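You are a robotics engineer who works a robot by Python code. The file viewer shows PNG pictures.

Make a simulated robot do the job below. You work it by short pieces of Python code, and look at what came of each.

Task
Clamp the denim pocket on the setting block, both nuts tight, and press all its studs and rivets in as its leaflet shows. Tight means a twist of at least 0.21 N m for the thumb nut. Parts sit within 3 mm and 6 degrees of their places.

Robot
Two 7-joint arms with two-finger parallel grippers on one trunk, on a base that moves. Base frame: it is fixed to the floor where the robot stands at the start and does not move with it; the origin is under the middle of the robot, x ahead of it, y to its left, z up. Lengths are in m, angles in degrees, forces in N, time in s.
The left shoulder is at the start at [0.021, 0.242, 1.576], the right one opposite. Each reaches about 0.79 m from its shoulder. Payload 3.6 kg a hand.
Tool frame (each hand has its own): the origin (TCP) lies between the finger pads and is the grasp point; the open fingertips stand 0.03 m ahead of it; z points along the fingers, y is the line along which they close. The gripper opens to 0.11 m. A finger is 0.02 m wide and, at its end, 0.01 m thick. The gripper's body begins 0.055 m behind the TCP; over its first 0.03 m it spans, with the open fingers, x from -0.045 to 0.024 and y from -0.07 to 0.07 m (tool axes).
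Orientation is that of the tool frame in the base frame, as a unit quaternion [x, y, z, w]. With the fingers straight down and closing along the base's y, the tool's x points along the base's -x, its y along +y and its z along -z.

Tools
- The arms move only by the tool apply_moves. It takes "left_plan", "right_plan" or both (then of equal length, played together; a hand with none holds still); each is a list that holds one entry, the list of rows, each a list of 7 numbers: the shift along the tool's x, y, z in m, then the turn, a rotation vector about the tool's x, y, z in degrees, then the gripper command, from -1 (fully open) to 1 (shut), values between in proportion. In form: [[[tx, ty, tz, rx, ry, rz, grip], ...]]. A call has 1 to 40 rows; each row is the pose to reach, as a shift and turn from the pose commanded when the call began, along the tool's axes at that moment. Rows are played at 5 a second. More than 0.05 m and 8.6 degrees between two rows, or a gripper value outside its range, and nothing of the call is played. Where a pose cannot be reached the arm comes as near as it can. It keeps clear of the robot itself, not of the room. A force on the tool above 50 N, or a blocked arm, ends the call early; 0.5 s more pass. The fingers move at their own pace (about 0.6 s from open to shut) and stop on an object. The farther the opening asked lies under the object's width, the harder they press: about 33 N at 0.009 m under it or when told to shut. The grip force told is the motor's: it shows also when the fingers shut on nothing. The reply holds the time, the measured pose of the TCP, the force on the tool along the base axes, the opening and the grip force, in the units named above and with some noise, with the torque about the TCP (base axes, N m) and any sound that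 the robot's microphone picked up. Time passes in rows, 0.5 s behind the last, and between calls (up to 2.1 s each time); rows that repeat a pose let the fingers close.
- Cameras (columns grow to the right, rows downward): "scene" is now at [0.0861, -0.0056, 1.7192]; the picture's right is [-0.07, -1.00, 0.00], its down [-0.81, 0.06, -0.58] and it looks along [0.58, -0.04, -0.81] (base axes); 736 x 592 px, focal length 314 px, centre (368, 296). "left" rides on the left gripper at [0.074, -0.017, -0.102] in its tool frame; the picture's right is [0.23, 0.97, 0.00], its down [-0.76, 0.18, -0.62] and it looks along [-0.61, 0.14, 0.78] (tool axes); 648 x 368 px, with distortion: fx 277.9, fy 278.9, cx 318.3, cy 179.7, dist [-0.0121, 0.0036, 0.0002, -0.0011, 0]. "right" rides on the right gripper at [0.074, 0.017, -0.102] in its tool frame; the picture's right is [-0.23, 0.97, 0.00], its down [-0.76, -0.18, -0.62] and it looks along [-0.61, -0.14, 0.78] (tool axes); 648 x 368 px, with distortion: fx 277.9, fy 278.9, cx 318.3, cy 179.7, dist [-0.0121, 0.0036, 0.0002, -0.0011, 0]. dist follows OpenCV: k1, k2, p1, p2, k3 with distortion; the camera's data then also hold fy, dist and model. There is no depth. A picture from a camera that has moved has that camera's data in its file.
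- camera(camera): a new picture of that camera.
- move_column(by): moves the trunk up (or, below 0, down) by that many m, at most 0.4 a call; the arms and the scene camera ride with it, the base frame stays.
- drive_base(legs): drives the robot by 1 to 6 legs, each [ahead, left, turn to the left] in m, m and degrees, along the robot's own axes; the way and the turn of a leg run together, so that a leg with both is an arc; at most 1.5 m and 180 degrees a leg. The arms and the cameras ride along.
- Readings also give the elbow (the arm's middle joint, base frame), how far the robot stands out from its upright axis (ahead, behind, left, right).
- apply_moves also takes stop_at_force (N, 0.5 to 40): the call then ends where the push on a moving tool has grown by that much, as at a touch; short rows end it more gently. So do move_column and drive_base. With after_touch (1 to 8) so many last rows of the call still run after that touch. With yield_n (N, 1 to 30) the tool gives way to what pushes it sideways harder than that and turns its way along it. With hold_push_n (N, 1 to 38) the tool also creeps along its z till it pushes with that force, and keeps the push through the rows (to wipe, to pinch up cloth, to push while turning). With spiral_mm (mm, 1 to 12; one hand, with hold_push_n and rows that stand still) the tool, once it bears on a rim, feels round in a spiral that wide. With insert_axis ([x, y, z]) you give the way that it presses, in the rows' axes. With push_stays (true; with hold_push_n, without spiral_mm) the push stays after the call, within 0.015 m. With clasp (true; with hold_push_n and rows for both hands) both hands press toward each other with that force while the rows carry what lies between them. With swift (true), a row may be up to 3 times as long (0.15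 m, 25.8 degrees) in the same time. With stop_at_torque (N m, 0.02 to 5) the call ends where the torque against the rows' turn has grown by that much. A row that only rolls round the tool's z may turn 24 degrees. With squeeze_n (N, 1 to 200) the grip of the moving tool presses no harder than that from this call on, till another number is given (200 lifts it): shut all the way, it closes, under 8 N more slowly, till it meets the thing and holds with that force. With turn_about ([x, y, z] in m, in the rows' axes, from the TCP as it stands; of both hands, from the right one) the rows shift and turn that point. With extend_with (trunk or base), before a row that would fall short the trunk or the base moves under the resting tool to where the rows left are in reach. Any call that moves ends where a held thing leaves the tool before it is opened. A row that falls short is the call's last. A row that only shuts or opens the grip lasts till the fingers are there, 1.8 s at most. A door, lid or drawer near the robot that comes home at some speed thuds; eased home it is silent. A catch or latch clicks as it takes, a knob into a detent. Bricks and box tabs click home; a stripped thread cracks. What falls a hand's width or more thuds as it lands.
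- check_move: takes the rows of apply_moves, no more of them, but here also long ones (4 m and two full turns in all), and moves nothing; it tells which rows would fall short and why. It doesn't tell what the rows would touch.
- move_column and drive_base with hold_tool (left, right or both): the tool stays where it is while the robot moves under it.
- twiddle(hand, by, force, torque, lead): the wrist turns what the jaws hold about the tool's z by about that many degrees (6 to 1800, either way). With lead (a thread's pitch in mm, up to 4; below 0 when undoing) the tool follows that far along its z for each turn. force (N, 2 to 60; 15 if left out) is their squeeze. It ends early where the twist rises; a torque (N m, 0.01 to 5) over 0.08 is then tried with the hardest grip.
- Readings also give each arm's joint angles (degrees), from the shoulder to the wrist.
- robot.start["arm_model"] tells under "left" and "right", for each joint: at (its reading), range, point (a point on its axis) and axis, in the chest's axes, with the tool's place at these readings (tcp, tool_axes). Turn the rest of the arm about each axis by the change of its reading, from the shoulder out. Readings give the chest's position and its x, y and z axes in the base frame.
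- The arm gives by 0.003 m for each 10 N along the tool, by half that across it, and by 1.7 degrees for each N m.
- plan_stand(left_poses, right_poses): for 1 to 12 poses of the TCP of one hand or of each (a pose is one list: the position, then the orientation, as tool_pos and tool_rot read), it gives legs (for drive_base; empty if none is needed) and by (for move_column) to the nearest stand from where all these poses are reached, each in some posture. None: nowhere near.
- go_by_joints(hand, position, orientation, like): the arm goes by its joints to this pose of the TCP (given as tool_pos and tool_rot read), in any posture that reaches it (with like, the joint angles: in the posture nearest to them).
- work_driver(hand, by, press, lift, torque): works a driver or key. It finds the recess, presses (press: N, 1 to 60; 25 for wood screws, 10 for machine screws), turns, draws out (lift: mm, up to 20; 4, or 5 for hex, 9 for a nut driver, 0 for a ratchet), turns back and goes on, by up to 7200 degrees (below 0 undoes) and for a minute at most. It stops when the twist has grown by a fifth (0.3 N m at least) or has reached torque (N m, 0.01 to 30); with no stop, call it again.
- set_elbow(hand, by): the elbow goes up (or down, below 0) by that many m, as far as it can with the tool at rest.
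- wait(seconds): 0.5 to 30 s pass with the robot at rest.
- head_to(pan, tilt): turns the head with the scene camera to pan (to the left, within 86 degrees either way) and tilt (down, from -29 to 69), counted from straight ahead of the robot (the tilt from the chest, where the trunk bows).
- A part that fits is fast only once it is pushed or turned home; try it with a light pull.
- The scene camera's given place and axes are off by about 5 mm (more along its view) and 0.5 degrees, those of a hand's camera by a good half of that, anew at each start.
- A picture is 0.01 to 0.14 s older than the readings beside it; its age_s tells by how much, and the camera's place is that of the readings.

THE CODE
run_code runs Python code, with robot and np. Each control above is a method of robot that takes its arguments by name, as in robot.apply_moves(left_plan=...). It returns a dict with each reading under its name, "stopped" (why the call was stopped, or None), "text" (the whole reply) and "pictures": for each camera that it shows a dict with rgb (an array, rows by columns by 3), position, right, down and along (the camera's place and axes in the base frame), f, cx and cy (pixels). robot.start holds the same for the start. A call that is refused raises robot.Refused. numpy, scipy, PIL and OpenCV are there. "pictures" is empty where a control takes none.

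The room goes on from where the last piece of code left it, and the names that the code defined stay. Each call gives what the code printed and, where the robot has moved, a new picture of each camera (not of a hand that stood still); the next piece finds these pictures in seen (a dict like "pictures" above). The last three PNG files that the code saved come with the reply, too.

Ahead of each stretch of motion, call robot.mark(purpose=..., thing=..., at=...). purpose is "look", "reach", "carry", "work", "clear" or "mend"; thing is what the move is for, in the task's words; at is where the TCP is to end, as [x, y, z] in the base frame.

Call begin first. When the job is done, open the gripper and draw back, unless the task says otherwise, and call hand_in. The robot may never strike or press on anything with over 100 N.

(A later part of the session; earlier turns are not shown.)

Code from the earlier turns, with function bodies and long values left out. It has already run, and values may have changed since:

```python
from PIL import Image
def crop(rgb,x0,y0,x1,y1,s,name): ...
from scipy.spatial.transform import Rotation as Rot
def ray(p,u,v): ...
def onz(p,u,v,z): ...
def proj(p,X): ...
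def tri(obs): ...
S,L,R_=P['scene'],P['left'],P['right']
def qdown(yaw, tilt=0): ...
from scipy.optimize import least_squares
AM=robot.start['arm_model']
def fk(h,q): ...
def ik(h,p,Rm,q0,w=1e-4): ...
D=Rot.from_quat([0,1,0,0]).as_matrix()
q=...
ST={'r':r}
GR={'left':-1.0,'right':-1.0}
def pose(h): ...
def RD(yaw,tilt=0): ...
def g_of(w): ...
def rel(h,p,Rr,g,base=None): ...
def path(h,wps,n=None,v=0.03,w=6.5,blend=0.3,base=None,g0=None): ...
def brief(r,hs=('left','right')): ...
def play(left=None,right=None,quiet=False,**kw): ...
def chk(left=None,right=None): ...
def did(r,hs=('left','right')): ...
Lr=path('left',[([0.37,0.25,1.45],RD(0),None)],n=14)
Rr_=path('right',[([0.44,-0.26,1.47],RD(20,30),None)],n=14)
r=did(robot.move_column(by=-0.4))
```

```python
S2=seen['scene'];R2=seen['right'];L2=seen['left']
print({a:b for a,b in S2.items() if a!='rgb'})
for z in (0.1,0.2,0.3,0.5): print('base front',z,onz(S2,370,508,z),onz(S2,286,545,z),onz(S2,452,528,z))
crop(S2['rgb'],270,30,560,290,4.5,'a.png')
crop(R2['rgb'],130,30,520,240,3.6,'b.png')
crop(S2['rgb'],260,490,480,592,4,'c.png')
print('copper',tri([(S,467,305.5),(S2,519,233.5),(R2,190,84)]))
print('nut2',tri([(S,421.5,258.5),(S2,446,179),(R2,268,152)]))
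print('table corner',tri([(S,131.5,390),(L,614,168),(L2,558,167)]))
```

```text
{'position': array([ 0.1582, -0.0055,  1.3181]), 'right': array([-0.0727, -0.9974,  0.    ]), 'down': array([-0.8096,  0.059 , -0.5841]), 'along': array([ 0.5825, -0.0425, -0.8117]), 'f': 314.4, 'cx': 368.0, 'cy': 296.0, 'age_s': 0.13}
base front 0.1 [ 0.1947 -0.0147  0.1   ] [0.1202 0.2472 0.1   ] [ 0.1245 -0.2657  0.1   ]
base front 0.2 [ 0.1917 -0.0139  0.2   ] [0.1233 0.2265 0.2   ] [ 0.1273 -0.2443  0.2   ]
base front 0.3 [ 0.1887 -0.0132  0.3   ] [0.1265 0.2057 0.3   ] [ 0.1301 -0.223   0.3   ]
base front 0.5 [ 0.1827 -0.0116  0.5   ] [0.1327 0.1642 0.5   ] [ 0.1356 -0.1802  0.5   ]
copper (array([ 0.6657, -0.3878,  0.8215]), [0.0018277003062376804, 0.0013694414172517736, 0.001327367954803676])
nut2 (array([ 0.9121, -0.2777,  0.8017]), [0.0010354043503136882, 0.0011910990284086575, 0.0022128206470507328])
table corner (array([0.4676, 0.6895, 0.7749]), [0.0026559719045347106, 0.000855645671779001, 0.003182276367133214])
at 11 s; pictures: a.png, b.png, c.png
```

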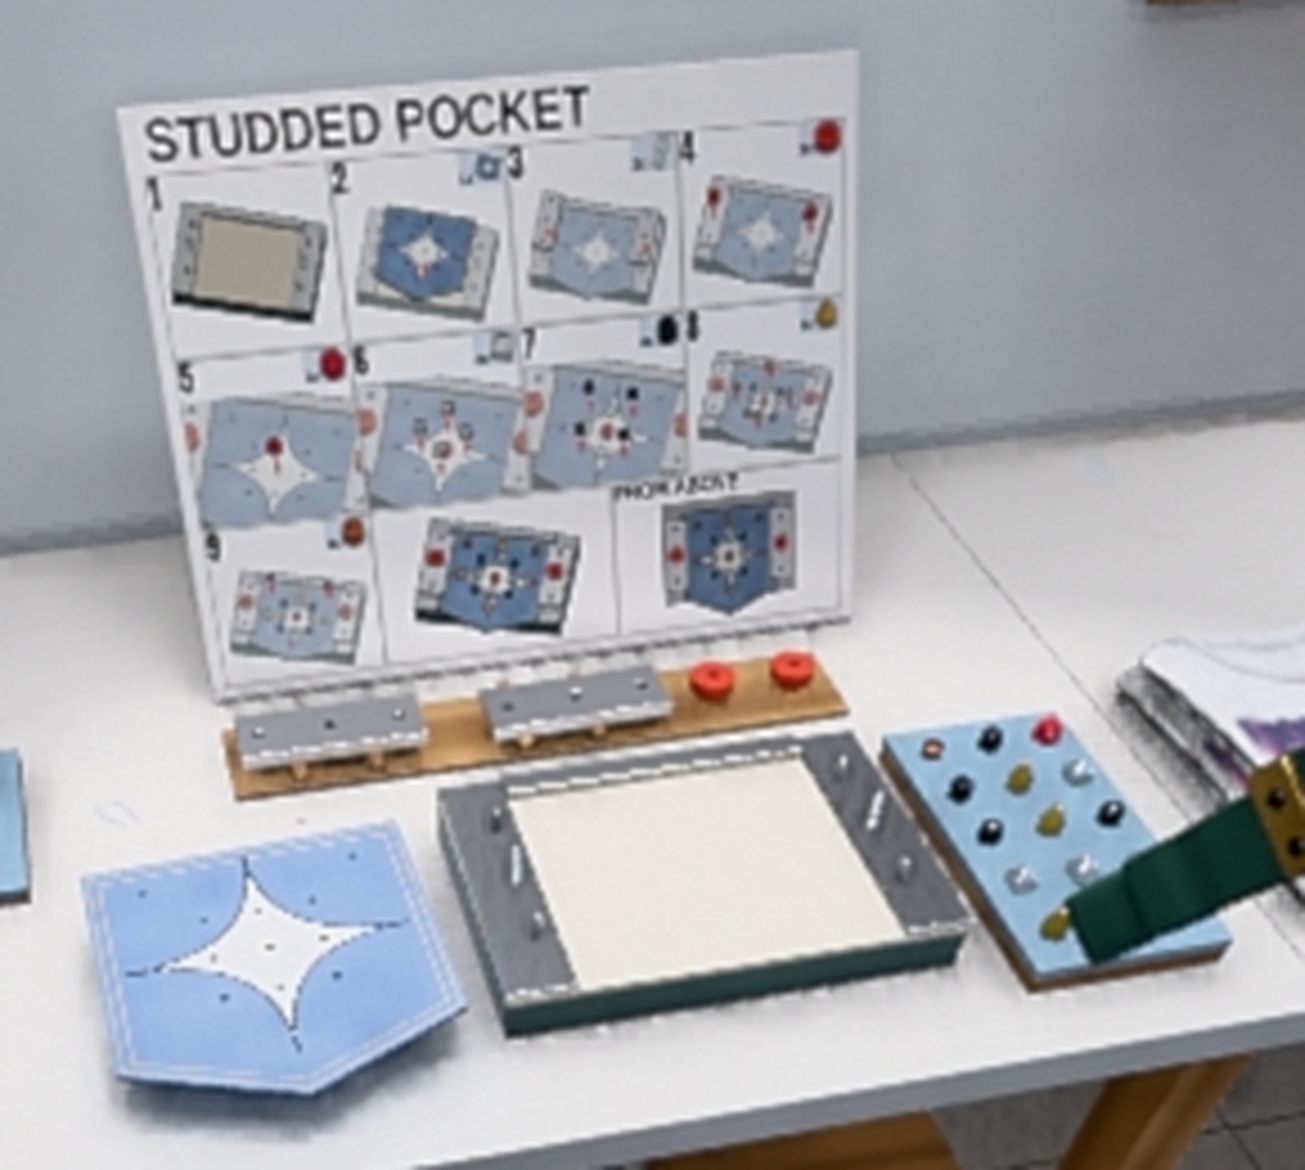

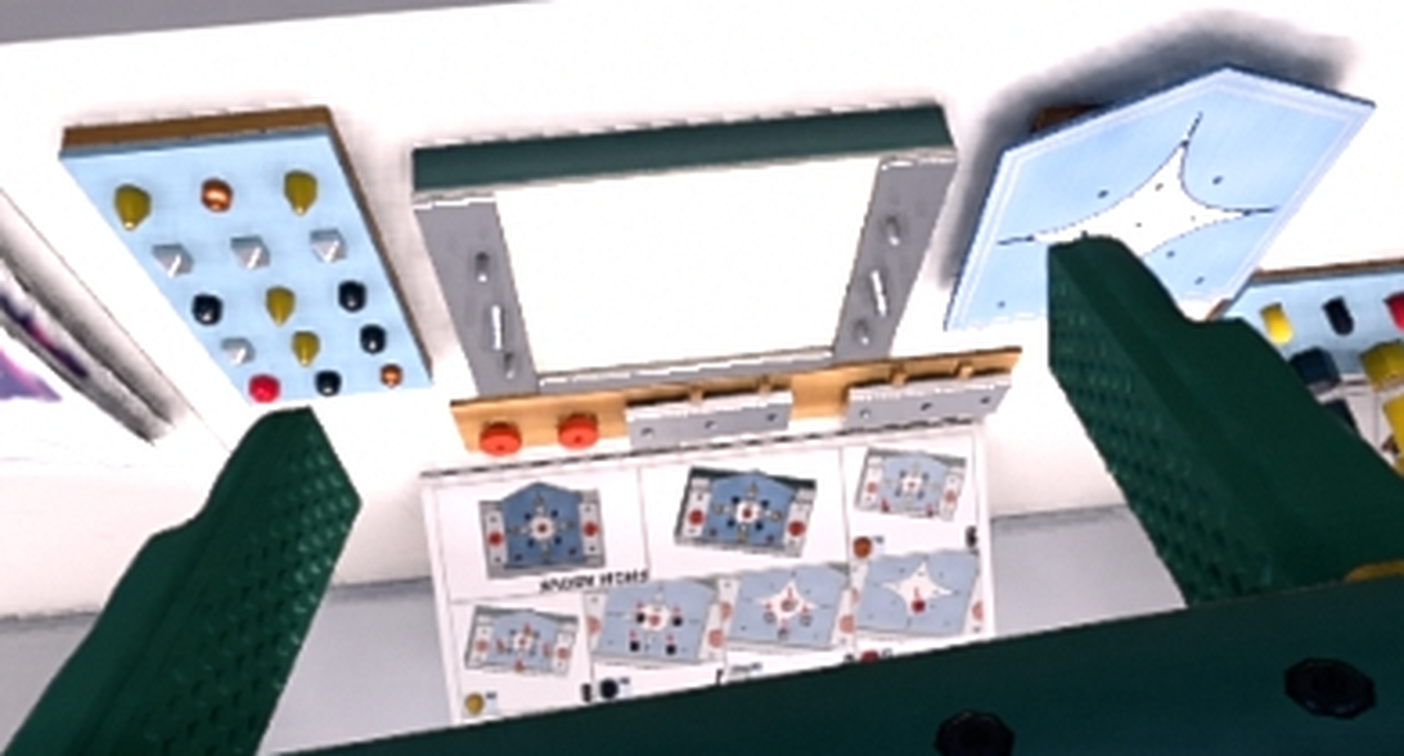

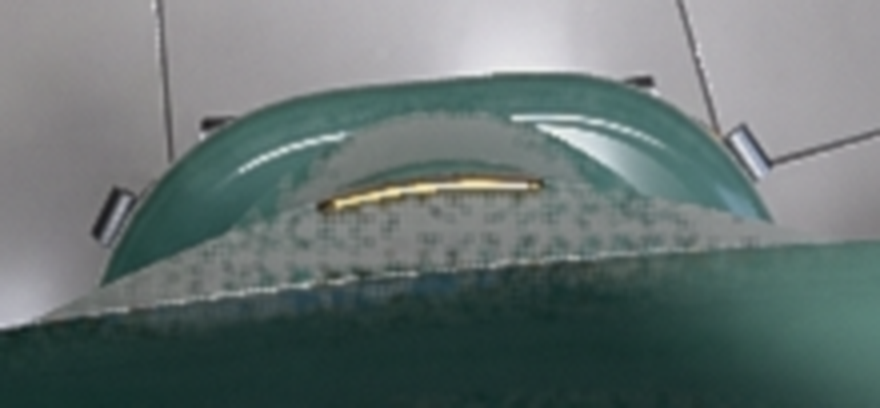

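```python
sa=lambda x,y:(S2,270+x/4.5,30+y/4.5)
rb=lambda x,y:(R2,130+x/3.6,30+y/3.6)
l0=lambda x,y:(L,20+x/4,120+y/4)
r0=lambda x,y:(R_,250+x/4,100+y/4)
s0=lambda x,y:(S,300+x/6,160+y/6)
psi=np.radians(7.7);U=np.array([np.cos(psi),np.sin(psi),0]);V=np.array([-np.sin(psi),np.cos(psi),0]);O=np.array([0.578,-0.2,0])
def uv(X): X=np.array(X)-O;return np.array([X@U,X@V,X[2]])
def xy(u,v,z): return O+u*U+v*V+np.array([0,0,z])
T={'p tip':[sa(315,1090),rb(1227,67),l0(1126,186),r0(1118,97)],
'p NL':[sa(117,1076),rb(1375,102),l0(1292,243),r0(1341,92)],
'p NR':[sa(467,1008),rb(1001,151),l0(956,235)],
'p FR':[sa(395,820),rb(945,329)],
'p centre':[sa(270,947),rb(1139,225),l0(1124,333),r0(1118,275)],
'b NR':[sa(968,925),rb(414,200),s0(862,893)],
'b NL':[sa(505,1003),rb(957,150),l0(922,224)],
'b NRbottom':[sa(955,965),rb(413,150)],
'b NLbottom':[sa(506,1037),rb(941,105),l0(924,199)],
'tray NL top':[sa(1038,975),rb(332,125)],
'tray NL bot':[sa(1030,990),rb(326,106)],
'tray NR top':[sa(1230,942),rb(59,155)],
'bolt R top':[sa(880,793),rb(497,345)],'bolt L top':[sa(515,848),rb(885,312)],
'bar1 mid':[sa(330,724),rb(926,406),s0(297,660)],'bar2 mid':[sa(575,693),rb(711,424),s0(525,622)],
}
for k,o in T.items():
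    X,e=tri(o);print(k,X,uv(X),np.round(e,4))
print('p FL',uv(onz(*sa(80,877),0.806)))
for zz in (0.775,0.785):
    print([uv(onz(S2,u,v,zz)) for u,v in((100,336),(400,287.5),(560,260))],[uv(onz(R2,u,v,zz)) for u,v in((130,42),(283,30))])
```

```text
p tip [0.5928 0.0262 0.8105] [0.045  0.2222 0.8105] [0.0053 0.0026 0.0043 0.0022]
p NL [0.6121 0.1187 0.8068] [0.0765 0.3113 0.8068] [0.0045 0.0018 0.0027 0.0038]
p NR [ 0.6428 -0.0507  0.8082] [0.0842 0.1393 0.8082] [0.0049 0.004  0.0031]
p FR [ 0.7742 -0.0256  0.8154] [0.2178 0.1465 0.8154] [0.0017 0.0017]
p centre [0.6893 0.0455 0.8116] [0.1432 0.2284 0.8116] [0.0049 0.0023 0.0031 0.0036]
b NR [ 0.6575 -0.306   0.8276] [ 0.0646 -0.1157  0.8276] [0.0019 0.0041 0.0029]
b NL [ 0.6456 -0.0695  0.8047] [0.0845 0.1202 0.8047] [0.004  0.0045 0.0045]
b NRbottom [ 0.6633 -0.3087  0.7967] [ 0.07   -0.1192  0.7967] [0.0024 0.0024]
b NLbottom [ 0.6466 -0.0717  0.7794] [0.0852 0.118  0.7794] [0.0039 0.0029 0.0028]
tray NL top [ 0.6347 -0.3368  0.8142] [ 0.0379 -0.1432  0.8142] [0.001 0.001]
tray NL bot [ 0.6407 -0.3404  0.7978] [ 0.0433 -0.1475  0.7978] [0.0015 0.0015]
tray NR top [ 0.6474 -0.4381  0.8182] [ 0.0368 -0.2453  0.8182] [0.0017 0.0017]
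bolt R top [ 0.7409 -0.2772  0.8446] [ 0.1511 -0.0983  0.8446] [0.0012 0.0012]
bolt L top [ 0.7213 -0.0848  0.8393] [0.1575 0.095  0.8393] [0.0032 0.0032]
bar1 mid [0.8729 0.0066 0.806 ] [0.3199 0.1652 0.806 ] [0.0014 0.0047 0.0035]
bar2 mid [ 0.8891 -0.1398  0.8083] [0.3164 0.018  0.8083] [0.001  0.0018 0.0009]
p FL [0.2157 0.3182 0.806 ]
[array([0.0059, 0.6997, 0.775 ]), array([0.0004, 0.0959, 0.775 ]), array([ 0.0015, -0.2884,  0.775 ])] [array([ 0.0242, -0.2656,  0.775 ]), array([ 0.0235, -0.0544,  0.775 ])]
[array([-0.0014,  0.6914,  0.785 ]), array([-0.0068,  0.0988,  0.785 ]), array([-0.0057, -0.2785,  0.785 ])] [array([ 0.016 , -0.2593,  0.785 ]), array([ 0.0153, -0.0542,  0.785 ])]
at 11 s; pictures: none, as the robot has not moved
```

```python
robot.mark(purpose="reach",thing="stand at the denim pocket",at=[0.61,-0.41,1.07])
r=did(robot.drive_base(legs=[[0.125,-0.225,7.6]]))
```

```text
t 12.9 stopped: None
  left [0.4757, 0.0857, 1.0496] ypr [7.5 0.1 0.1] F [0.6, -0.4, 0.8] T [0.01, -0.02, -0.04] gap 0.1101 0.0 q [114.2, 63.3, -93.1, 131.2, -115.8, 114.4, -149.7] el [0.3092, 0.3206, 1.2172]
  right [0.6109, -0.411, 1.0694] ypr [ 27.1 -29.8   0.2] F [0.3, 0.0, 0.7] T [-0.02, 0.02, -0.03] gap 0.1103 0.1 q [76.2, 68.8, -50.2, 134.7, 109.9, -104.8, 74.7] el [0.4117, -0.7043, 1.1423]
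  base [0.14, -0.2093, 7.0] chest [0.197, -0.2049, 1.1757] [0.9793, 0.1277, -0.157] out [0.484, 0.315, 0.569, 0.597] head [-4.2, 54.2] trunk [-0.29, 0.473]
at 13 s; pictures: scene, right, left
```

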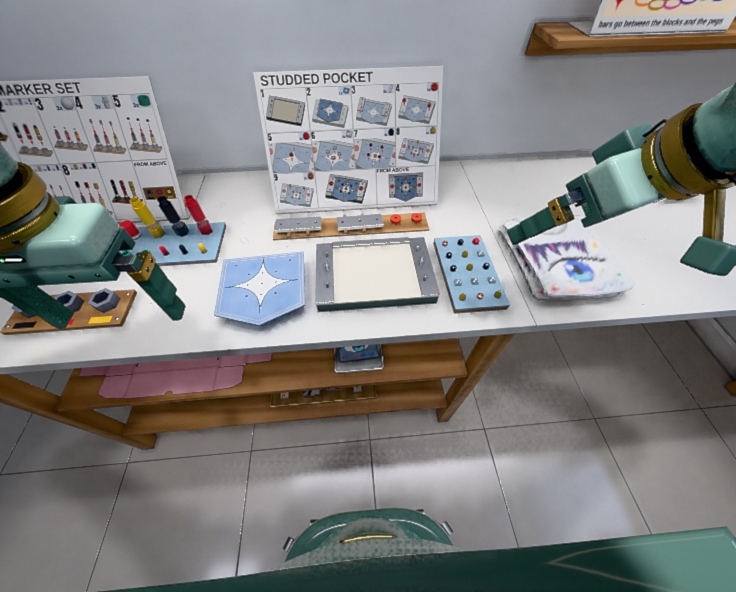

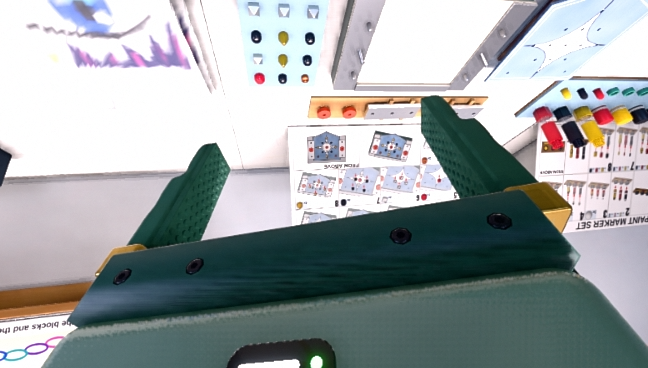

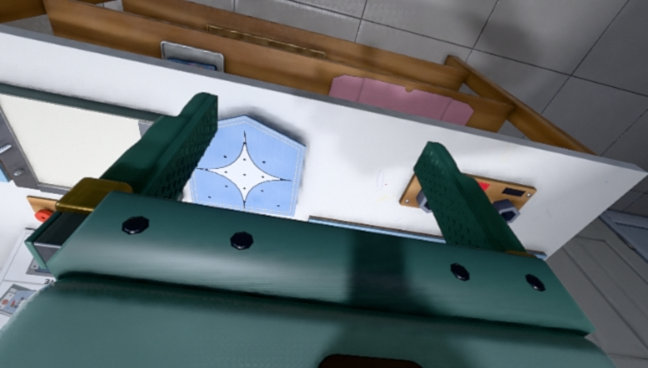

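```python
def snap(c,n=4):
    ps=[robot.camera(camera=c)['pictures'][c] for i in range(n)]
    p=dict(ps[-1]);p['rgb']=np.mean([q['rgb'].astype(float) for q in ps],0).round().astype(np.uint8)
    for k in('position','right','down','along'):p[k]=np.mean([q[k] for q in ps],0)
    p['cam']=c
    return p
S3=snap('scene');R3=snap('right');L3=snap('left')
crop(S3['rgb'],245,55,455,245,6,'a.png')
crop(S3['rgb'],205,205,525,335,4.5,'b.png')
im=Image.fromarray(R3['rgb']).crop((220,0,560,230)).rotate(180);im.resize((340*4,230*4),Image.LANCZOS).save('c.png')
print(robot.camera(camera='scene').keys())
```

```text
dict_keys(['stopped', 'text', 'taken', 'pictures'])
at 13 s; pictures: a.png, b.png, c.png
```

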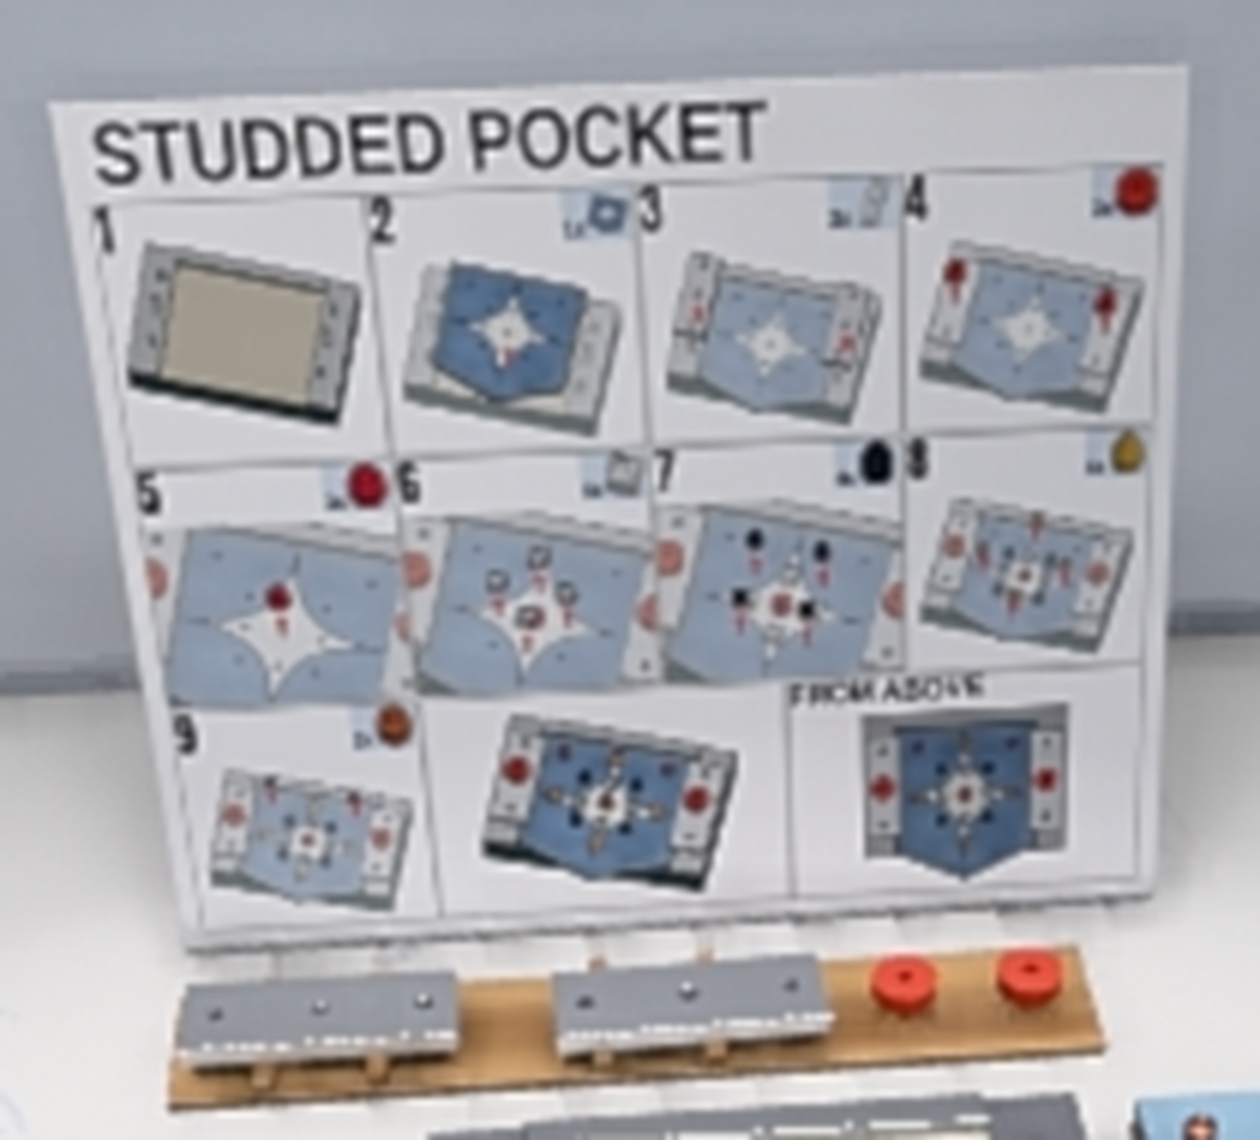

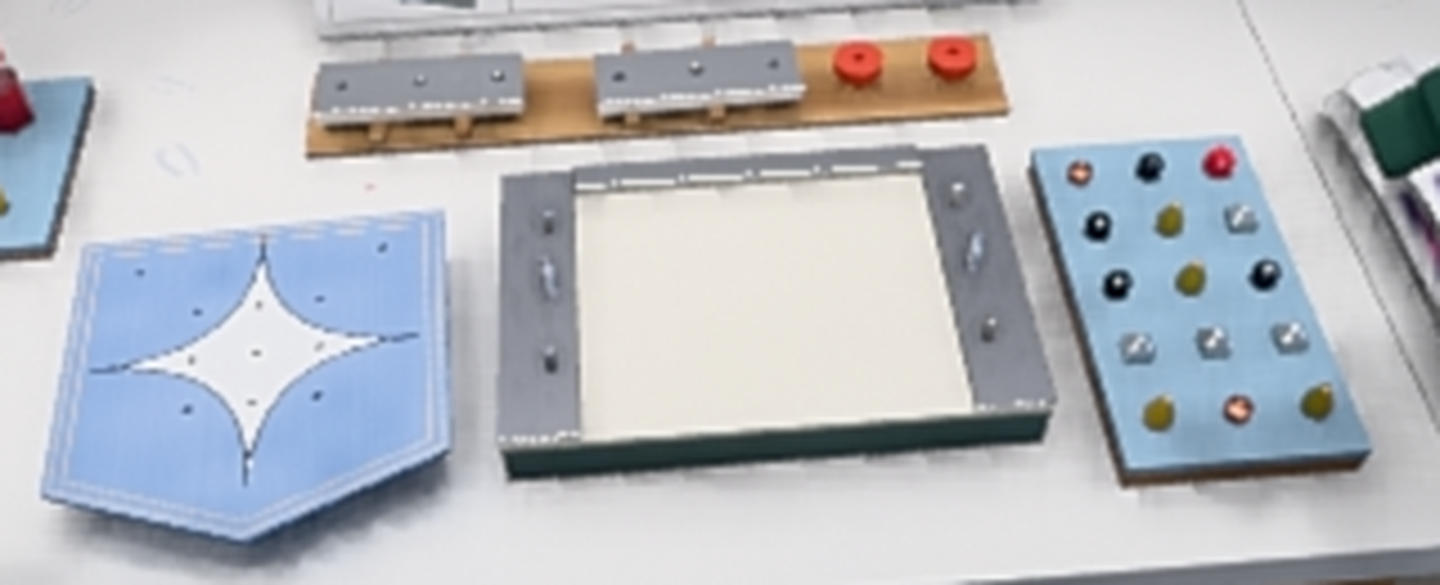

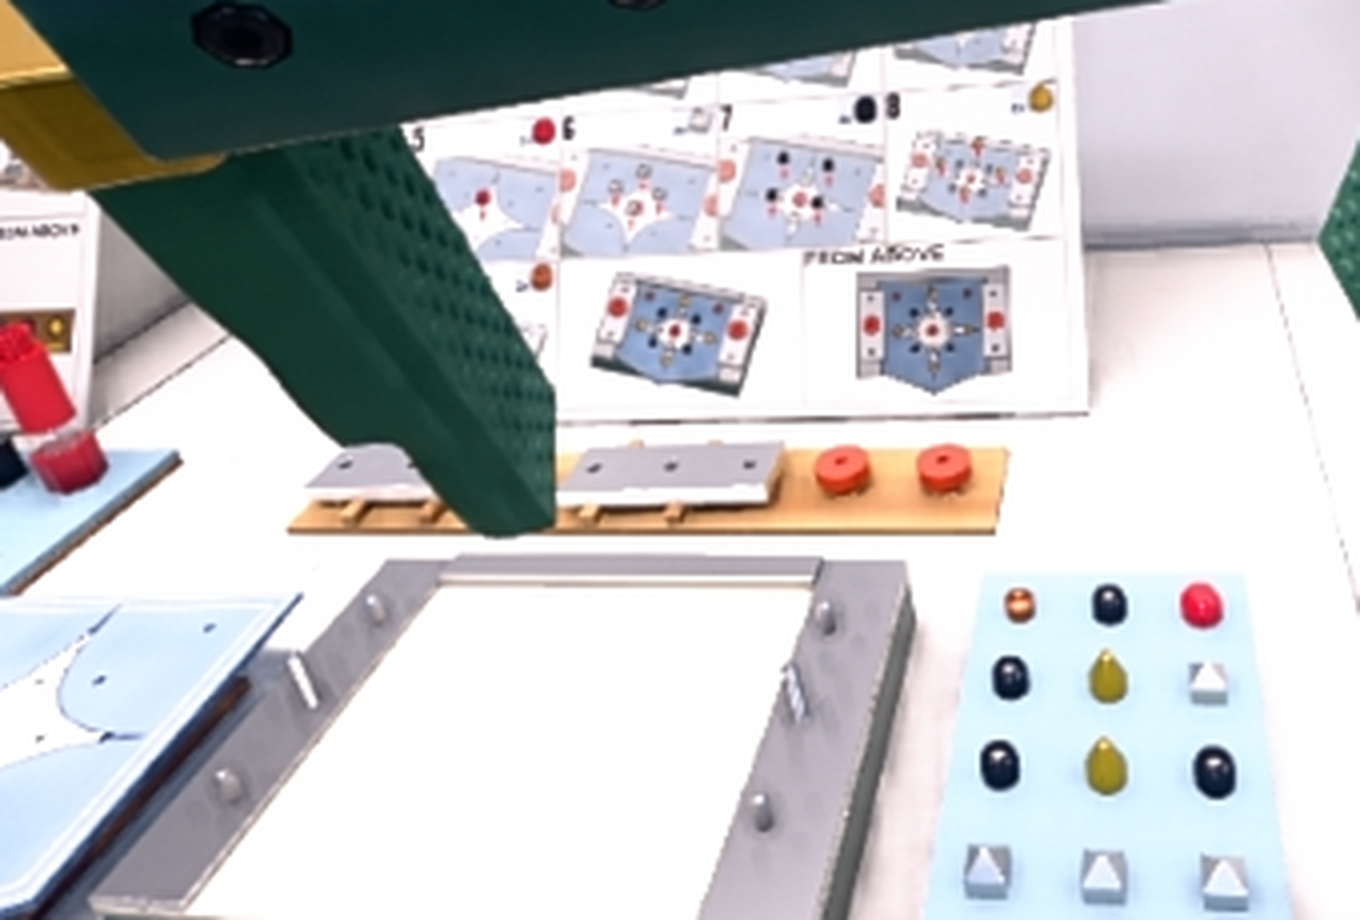

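```python
def toolcam(h):
    s=-1 if h=='left' else 1
    p=dict(R3 if h=='right' else L3);t,Rr=pose(h)
    q=dict(p)
    q['position']=Rr.inv().apply(p['position']-t)
    for k in('right','down','along'):q[k]=Rr.inv().apply(p[k])
    return q
TC={h:toolcam(h) for h in('left','right')}
for h in TC:print({k:TC[h][k] for k in('position','right','down','along')})
def gcrop(rgb,x0,y0,x1,y1,s,name,pts=None,gam=1.0,step=10,lines=None):
    a=np.asarray(rgb).astype(float)
    if gam!=1:a=255*(a/255)**gam
    im=Image.fromarray(a.clip(0,255).astype(np.uint8)).crop((x0,y0,x1,y1)).resize((int((x1-x0)*s),int((y1-y0)*s)),Image.BICUBIC)
    from PIL import ImageDraw
    d=ImageDraw.Draw(im)
    for x in range((x0//step+1)*step,x1,step):
        X=(x-x0+0.5)*s;d.line([(X,0),(X,6)],fill=(255,0,255));d.text((X+2,6),str(x),fill=(255,0,255))
    for y in range((y0//step+1)*step,y1,step):
        Y=(y-y0+0.5)*s;d.line([(0,Y),(6,Y)],fill=(255,0,255));d.text((8,Y-5),str(y),fill=(255,0,255))
    if pts is not None:
        for u,v in np.atleast_2d(pts):
            X=(u-x0+0.5)*s;Y=(v-y0+0.5)*s;d.line([(X-5,Y),(X+5,Y)],fill=(255,0,0));d.line([(X,Y-5),(X,Y+5)],fill=(255,0,0))
    if lines is not None:
        for l in lines:
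            d.line([((u-x0+0.5)*s,(v-y0+0.5)*s) for u,v in l],fill=(255,128,0))
    im.save(name)
fp=[[x,s*y,z] for s in(1,-1) for x,y,z in[(0.01,0.055,0.03),(-0.01,0.055,0.03),(0.01,0.065,0.03),(0.01,0.055,0),(0.01,0.055,-0.03)]]
gcrop(R3['rgb'],400,80,600,260,6,'a.png',proj(TC['right'],fp),0.6)
gcrop(R3['rgb'],80,120,260,300,6,'b.png',proj(TC['right'],fp),0.6)
gcrop(L3['rgb'],30,70,560,300,2.7,'c.png',proj(TC['left'],fp),0.6,20)
```

```text
{'position': array([ 0.0745, -0.0168, -0.1019]), 'right': array([0.2278, 0.9737, 0.0033]), 'down': array([-0.7619,  0.1803, -0.622 ]), 'along': array([-0.6063,  0.1392,  0.783 ])}
{'position': array([ 0.0742,  0.0165, -0.1035]), 'right': array([-0.2267,  0.974 ,  0.0009]), 'down': array([-0.7609, -0.1766, -0.6244]), 'along': array([-0.608 , -0.1422,  0.7811])}
at 13 s; pictures: a.png, b.png, c.png
```

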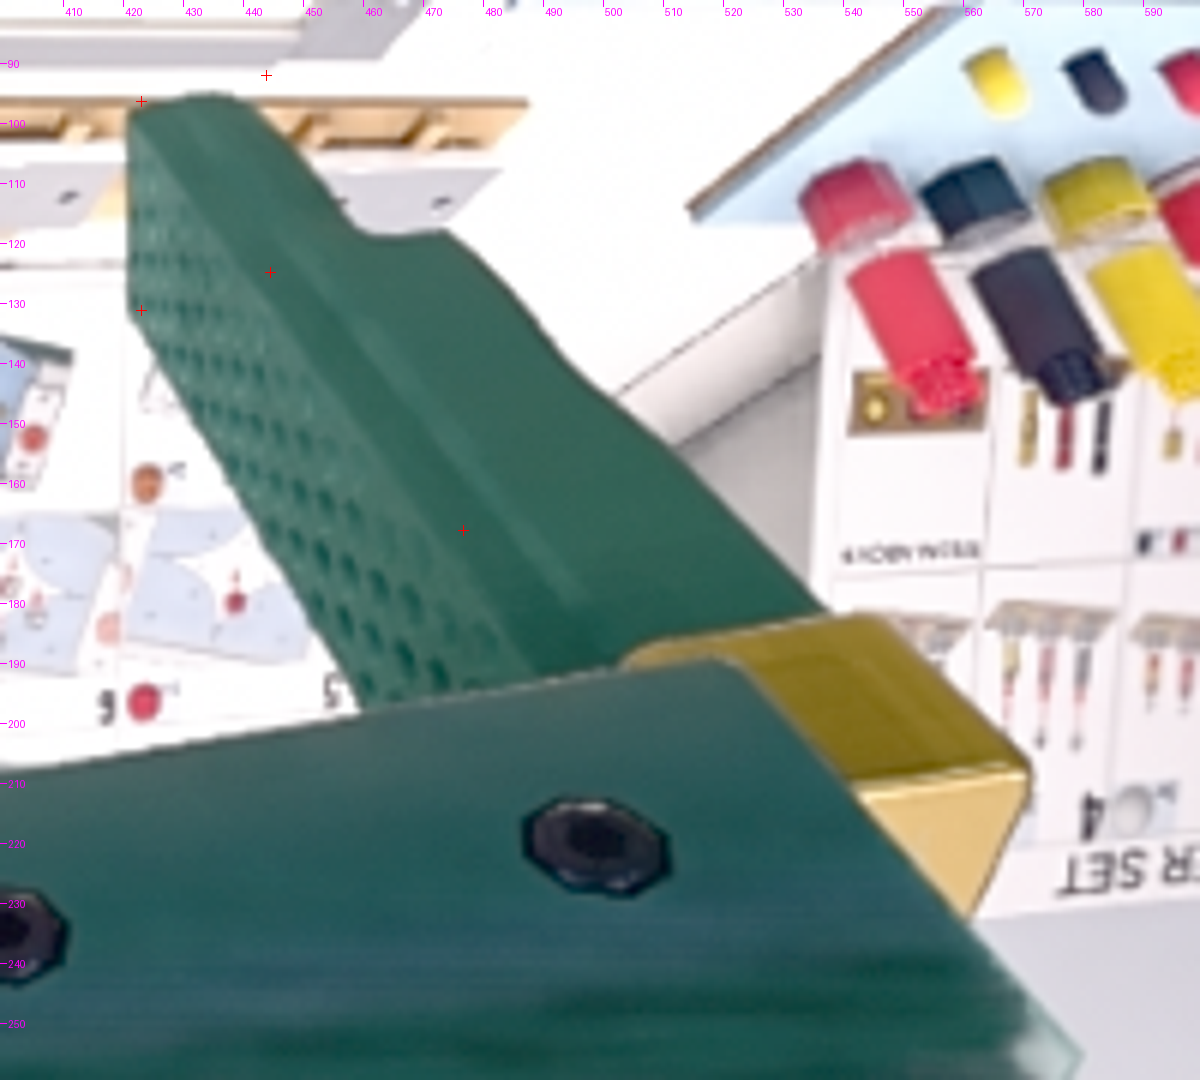

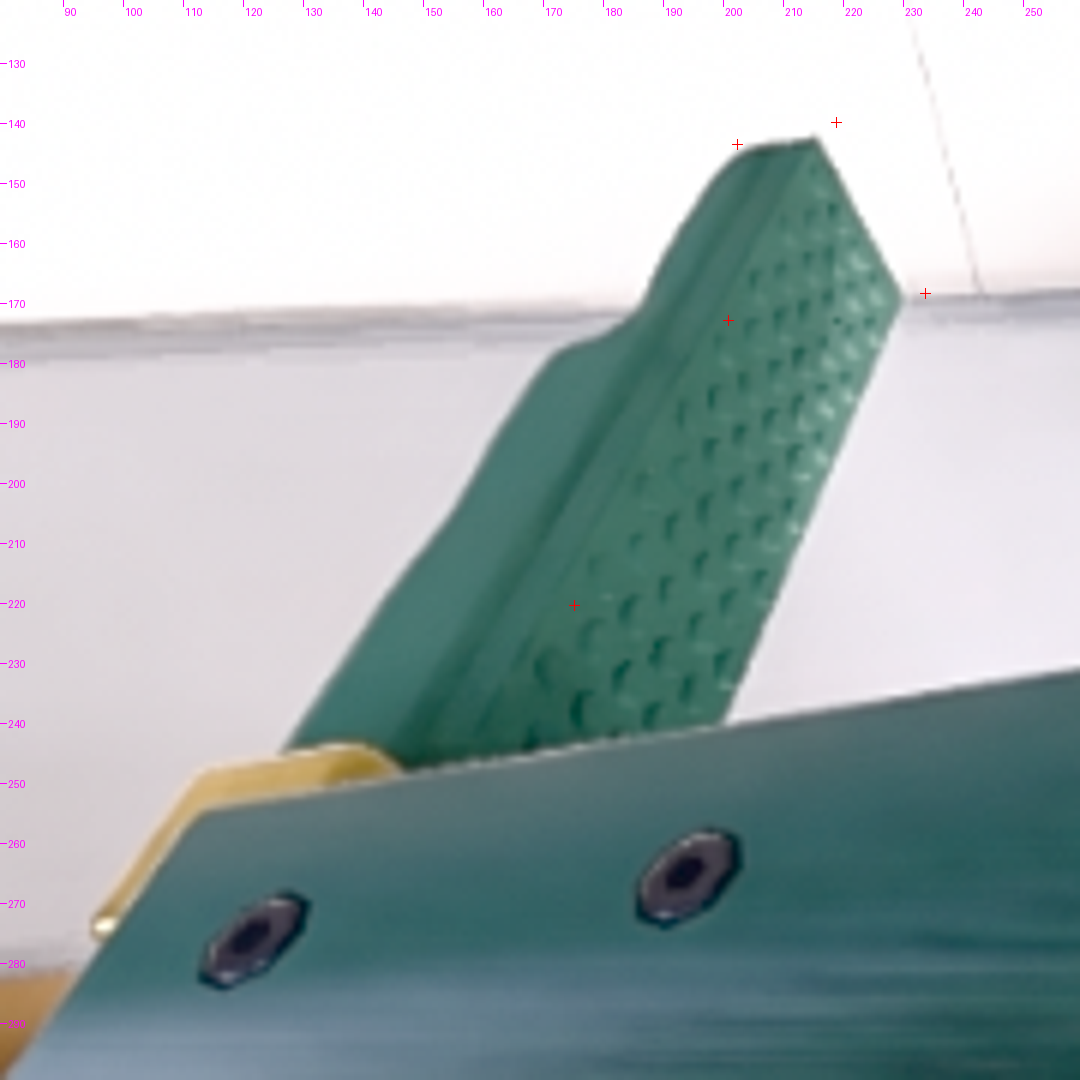

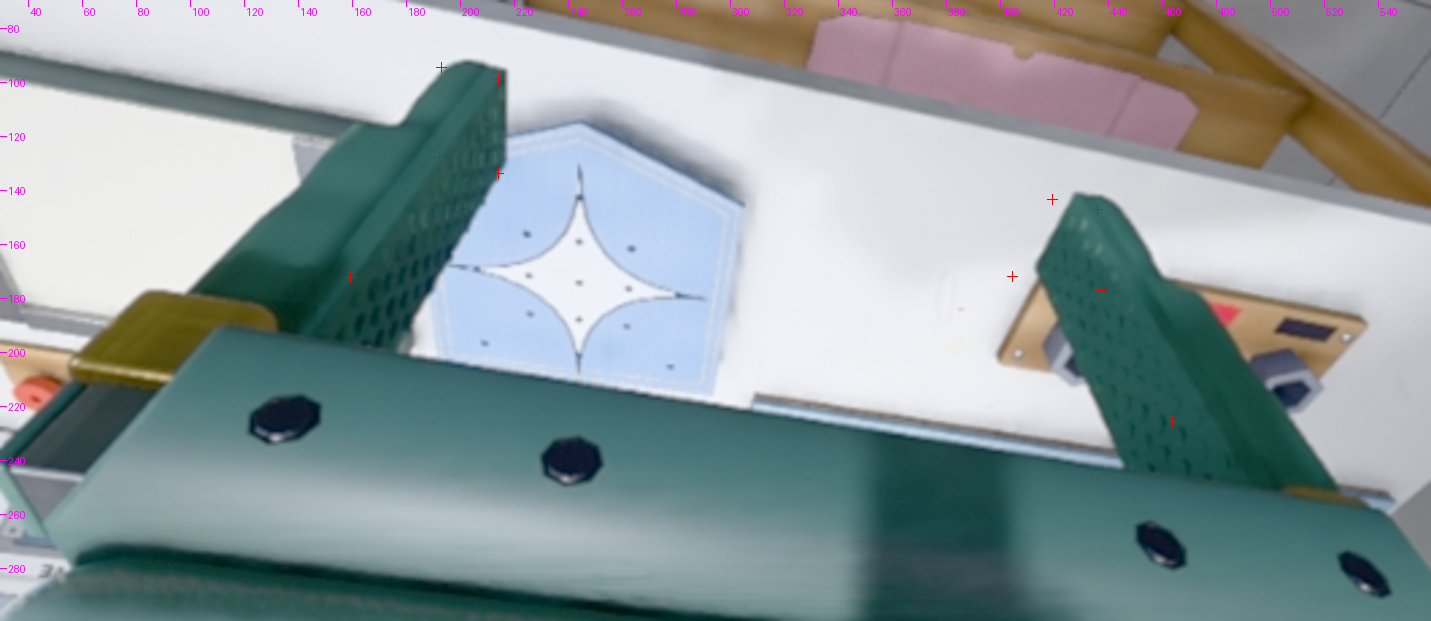

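```python
def onx(p,u,v,x):
    o,d=ray(p,u,v);return o+d*(x-o[0])/d[0]
for u,v in[(421,98),(436,95),(444,100),(459,118),(474,118),(495,141),(510,152),(537,181),(545,182),(571,207)]:print(onx(TC['right'],u,v,0.01))
def blob(p,u,v,rad=3,dark=True,it=3):
    g=p['rgb'].astype(float).mean(2)
    if not dark:g=-g
    for _ in range(it):
        iu,iv=int(round(u)),int(round(v))
        w=g[iv-rad:iv+rad+1,iu-rad:iu+rad+1]
        bg=np.percentile(w,60);a=np.clip(bg-w-0.25*(bg-w.min()),0,None)
        yy,xx=np.mgrid[iv-rad:iv+rad+1,iu-rad:iu+rad+1]
        u,v=(a*xx).sum()/a.sum(),(a*yy).sum()/a.sum()
    return u,v
sb=lambda x,y:(205+x/4.5-.5,205+y/4.5-.5)
lc=lambda x,y:(30+x/2.7-.5,70+y/2.7-.5)
# hole names: C centre, N/E/S/W inner, NE.. diagonals, RL/RR rivets (N = far, E = right)
hs3=dict(C=sb(256,353),N=sb(259,304),S=sb(251,402),W=sb(191,360),E=sb(319,347),NW=sb(197,312),NE=sb(320,299),SW=sb(187,410),SE=sb(317,396),RL=sb(140,273),RR=sb(382,247))
hl3=dict(C=lc(579,282),N=lc(579,319),S=lc(579,241),W=lc(628,288),E=lc(528,275),NW=lc(627,326),NE=lc(530,314),SW=lc(631,248),SE=lc(527,233),RL=lc(671,366),RR=lc(484,343))
for k in hs3:
    hs3[k]=blob(S3,*hs3[k],2);hl3[k]=blob(L3,*hl3[k],2)
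    X,e=tri([(S3,*hs3[k]),(L3,*hl3[k])]);print(k,uv(X),np.round(e,4))
```

```text
[0.01   0.0536 0.0287]
[0.01   0.0608 0.0286]
[0.01   0.0622 0.0217]
[0.01   0.062  0.0031]
[0.01   0.067  0.0008]
[ 0.01    0.0667 -0.0173]
[ 0.01    0.0679 -0.0249]
[ 0.01    0.0676 -0.0403]
[ 0.01    0.0692 -0.0412]
[ 0.01    0.0694 -0.0516]
C [0.1356 0.2272 0.8146] [0.0019 0.0019]
N [0.1622 0.2288 0.8161] [0.0013 0.0013]
S [0.1072 0.2255 0.8151] [0.0018 0.0018]
W [0.1294 0.2553 0.8235] [0.0005 0.0005]
E [0.1388 0.1987 0.8113] [0.0024 0.0024]
NW [0.1604 0.2566 0.8163] [0.0018 0.0018]
NE [0.1637 0.201  0.8164] [0.0016 0.0016]
SW [0.1057 0.2534 0.8147] [0.0018 0.0018]
SE [0.1097 0.1976 0.8138] [0.0017 0.0017]
RL [0.1847 0.2858 0.8188] [0.0016 0.0016]
RR [0.1947 0.1744 0.8148] [0.0013 0.0013]
at 13 s; pictures: none, as the robot has not moved
```

```python
s3a=lambda x,y:(S3,245+x/6,55+y/6)
r3c=lambda x,y:(R3,560-x/4,230-y/4)
LP={}
for k,o in dict(TL=[s3a(48,103),sa(116,108),s0(110,138)],TR=[s3a(1188,66),sa(858,48),s0(780,54)],BR=[s3a(1152,895),sa(850,620),r3c(1088,411)],FA=[s3a(965,794),sa(728,556),r3c(932,329)],s6=[s3a(529,617),r3c(634,208),sa(442,451)]).items():
    X,e=tri(o);LP[k]=X;print(k,uv(X),np.round(e,4))
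def look_pose(h,target,Rr,dist,px):
    c=TC[h];o,d=ray(c,*px)
    return np.array(target)-Rr.apply(o+d*dist)
Rl=RD(7.7+22,33)
pr=look_pose('right',LP['FA'],Rl,0.185,(300,85));print('TCP',uv(pr),'tips',[uv(pr+Rl.apply([0,s*0.06,0.03])) for s in(1,-1)],'cam',uv(pr+Rl.apply(TC['right']['position'])))
def vcam(h,p,Rr):
    c=dict(TC[h]);c['position']=p+Rr.apply(c['position'])
    for k in('right','down','along'):c[k]=Rr.apply(c[k])
    return c
print(proj(vcam('right',pr,Rl),[LP['FA'],LP['s6']]))
RH=Rot.from_matrix(np.array([-V,[0,0,-1],U]).T)
Rr_=path('right',[(pr,Rl,None)])
Lr=path('left',[(xy(-0.05,0.24,0.90),RH,g_of(0.03)),(xy(-0.04,0.222,0.81),RH,g_of(0.016))])
print(len(Rr_),len(Lr),uv(pose('left')[0]))
print(chk(right=Rr_));print(chk(left=Lr))
```

```text
TL [0.5356 0.2301 1.046 ] [0.0011 0.001  0.0007]
TR [ 0.535  -0.1877  1.0474] [0.0022 0.0013 0.0016]
BR [ 0.3913 -0.1921  0.7856] [0.0025 0.0032 0.0047]
FA [ 0.4137 -0.1084  0.8263] [0.0026 0.0026 0.0042]
s6 [0.4543 0.0704 0.8912] [0.0019 0.0041 0.0023]
TCP [ 0.3871 -0.1093  0.8938] tips [array([ 0.3798, -0.0476,  0.8686]), array([ 0.4248, -0.1588,  0.8686])] cam [ 0.271  -0.1385  0.9401]
[[300.021   85.0004]
 [513.7034 186.8623]]
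19 28 [-0.0631  0.2968  1.0496]
right hand would fall short: row 15, 16, 17, 18, 19 (row 15: the arm is stretched; short by 0.004 m and 0.0 degrees; the last pose is in reach with the trunk moved by -0.15 m; with extend_with the robot looks for a place from which the rows are in reach)
left hand would fall short: row 8, 9, 10, 11, 12, 13, 14, 15, 16, 17, 18, 19, 20, 21, 22, 23, 24, 25, 26, 27, 28 (row 8: joint 4 at its end (1 is at the shoulder); short by 0.005 m and 3.0 degrees; another posture of the arm reaches the last pose; with extend_with the robot looks for a place from which the rows are in reach)
at 13 s; pictures: scene
```

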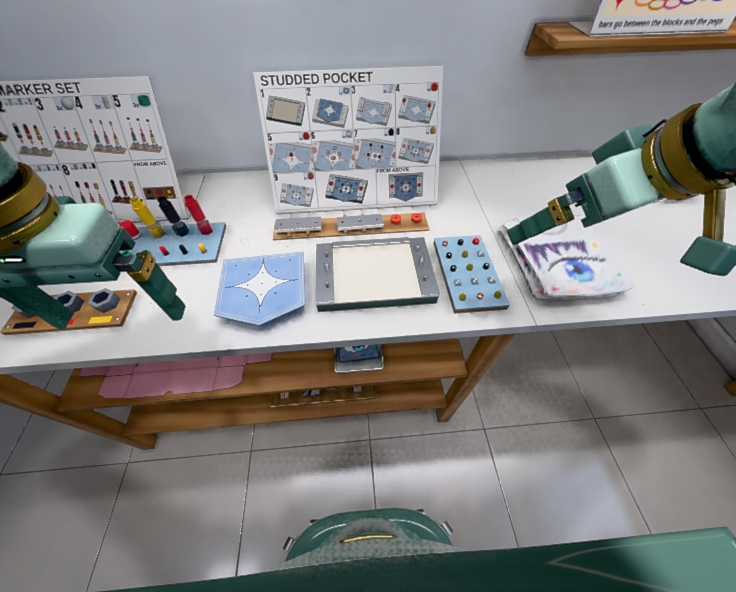

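```python
def chest():
    r=ST['r'];return np.array(r['chest position']),np.array(r['chest axes']).T
def ikw(h,p,Rr,q0=None,ch=None):
    c,A=chest() if ch is None else ch
    if q0 is None:q0=np.array(ST['r'][h+'_joint angles'])
    q,e=ik(h,A.T@(np.array(p)-c),A.T@Rr.as_matrix(),np.array(q0,float))
    return q,e,c+A@fk(h,q)[2][3]
def slerp(a,b,s):return a*Rot.from_rotvec((a.inv()*b).as_rotvec()*s)
p0,R0=pose('left');w0=p0-R0.apply([0,0,0.19]);w1=xy(-0.045,0.222,0.81)-RH.apply([0,0,0.19])
wps=[];q=None
for s,sr in((0.25,0.2),(0.5,0.48),(0.75,0.8),(0.9,0.96),(1,1)):
    Rs=slerp(R0,RH,sr);p=w0+(w1-w0)*s+Rs.apply([0,0,0.19]);wps.append((p,Rs,g_of(0.11-s*0.094)))
    q,e,el=ikw('left',p,Rs,q);print(uv(p),q.round(0),round(e,4),uv(el))
for v_,z_ in((0.222,0.81),(0.222,0.86),(0.1,0.86),(0,0.86),(0,0.81)):
    q,e,el=ikw('left',xy(0.035,v_,z_),RH,q);print(q.round(0),round(e,4),uv(el))
Lr=path('left',wps,blend=0.5);print(len(Lr),chk(left=Lr))
# observer
Ro=RD(7.7+10,15)
pr=look_pose('right',xy(0.165,0,0.806),Ro,0.25,(320,110));print(uv(pr),uv(pr+Ro.apply(TC['right']['position'])))
c=vcam('right',pr,Ro)
print(proj(c,[xy(u,v,0.806) for u,v in((0.075,-0.118),(0.075,0.118),(0.24,-0.118),(0.24,0.118),(0.225,-0.088),(0.225,0.088),(0.045,0.222),(0.14,0.228))]))
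```

```text
[-0.0561  0.2388  0.953 ] [ 105.   62. -107.  141. -133.   78. -105.] 0.0005 [-0.1874  0.5506  1.1831]
[-0.0271  0.1959  0.8934] [  40.   61.  -56.  137. -161.   66.  -94.] 0.0384 [-0.2533  0.5474  1.0319]
[-0.0129  0.2014  0.8672] [ -20.  -19.    1.  130. -161.   40. -160.] 0.0 [-0.4756  0.1855  0.9012]
[-0.0282  0.2205  0.8436] [ -24.   -7.   -7.  119. -142.   -1. -140.] 0.0 [-0.503   0.2497  0.8979]
[-0.045  0.222  0.81 ] [ -24.   -1.  -12.  111. -138.  -19. -128.] 0.0 [-0.5054  0.2785  0.8966]
[ -11.   -5.   -7.  103. -140.  -10. -132.] 0.0 [-0.4358  0.2571  0.871 ]
[ -13.  -13.   -3.  113. -147.    3. -138.] 0.0 [-0.4438  0.219   0.8796]
[ -11.  -20.  -18.  103. -118.  -14. -169.] 0.0012 [-0.4333  0.1731  0.8913]
[  -2.  -20.  -34.   88. -104.  -38. -169.] 0.0016 [-0.3904  0.166   0.8861]
[   2.  -17.  -35.   77. -107.  -45. -155.] 0.0 [-0.371   0.1799  0.8791]
25 left hand would fall short: row 10, 11, 12, 13, 14, 15, 16, 17, 18, 19, 20, 21, 22, 23, 24, 25 (row 10: joint 4, 5 at its end (1 is at the shoulder); short by 0.005 m and 2.0 degrees; another posture of the arm reaches the last pose; with extend_with the robot looks for a place from which the rows are in reach)
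[ 0.1063 -0.0044  0.9185] [ 0.0065 -0.0053  0.9993]
[[ 123.3304    8.5395]
 [ 504.0845  -20.031 ]
 [ 215.033   173.0471]
 [ 430.7111  156.9069]
 [ 238.6044  162.0692]
 [ 406.2106  149.5253]
 [ 730.0676 -103.4081]
 [ 599.8836   64.8316]]
at 13 s; pictures: scene
```

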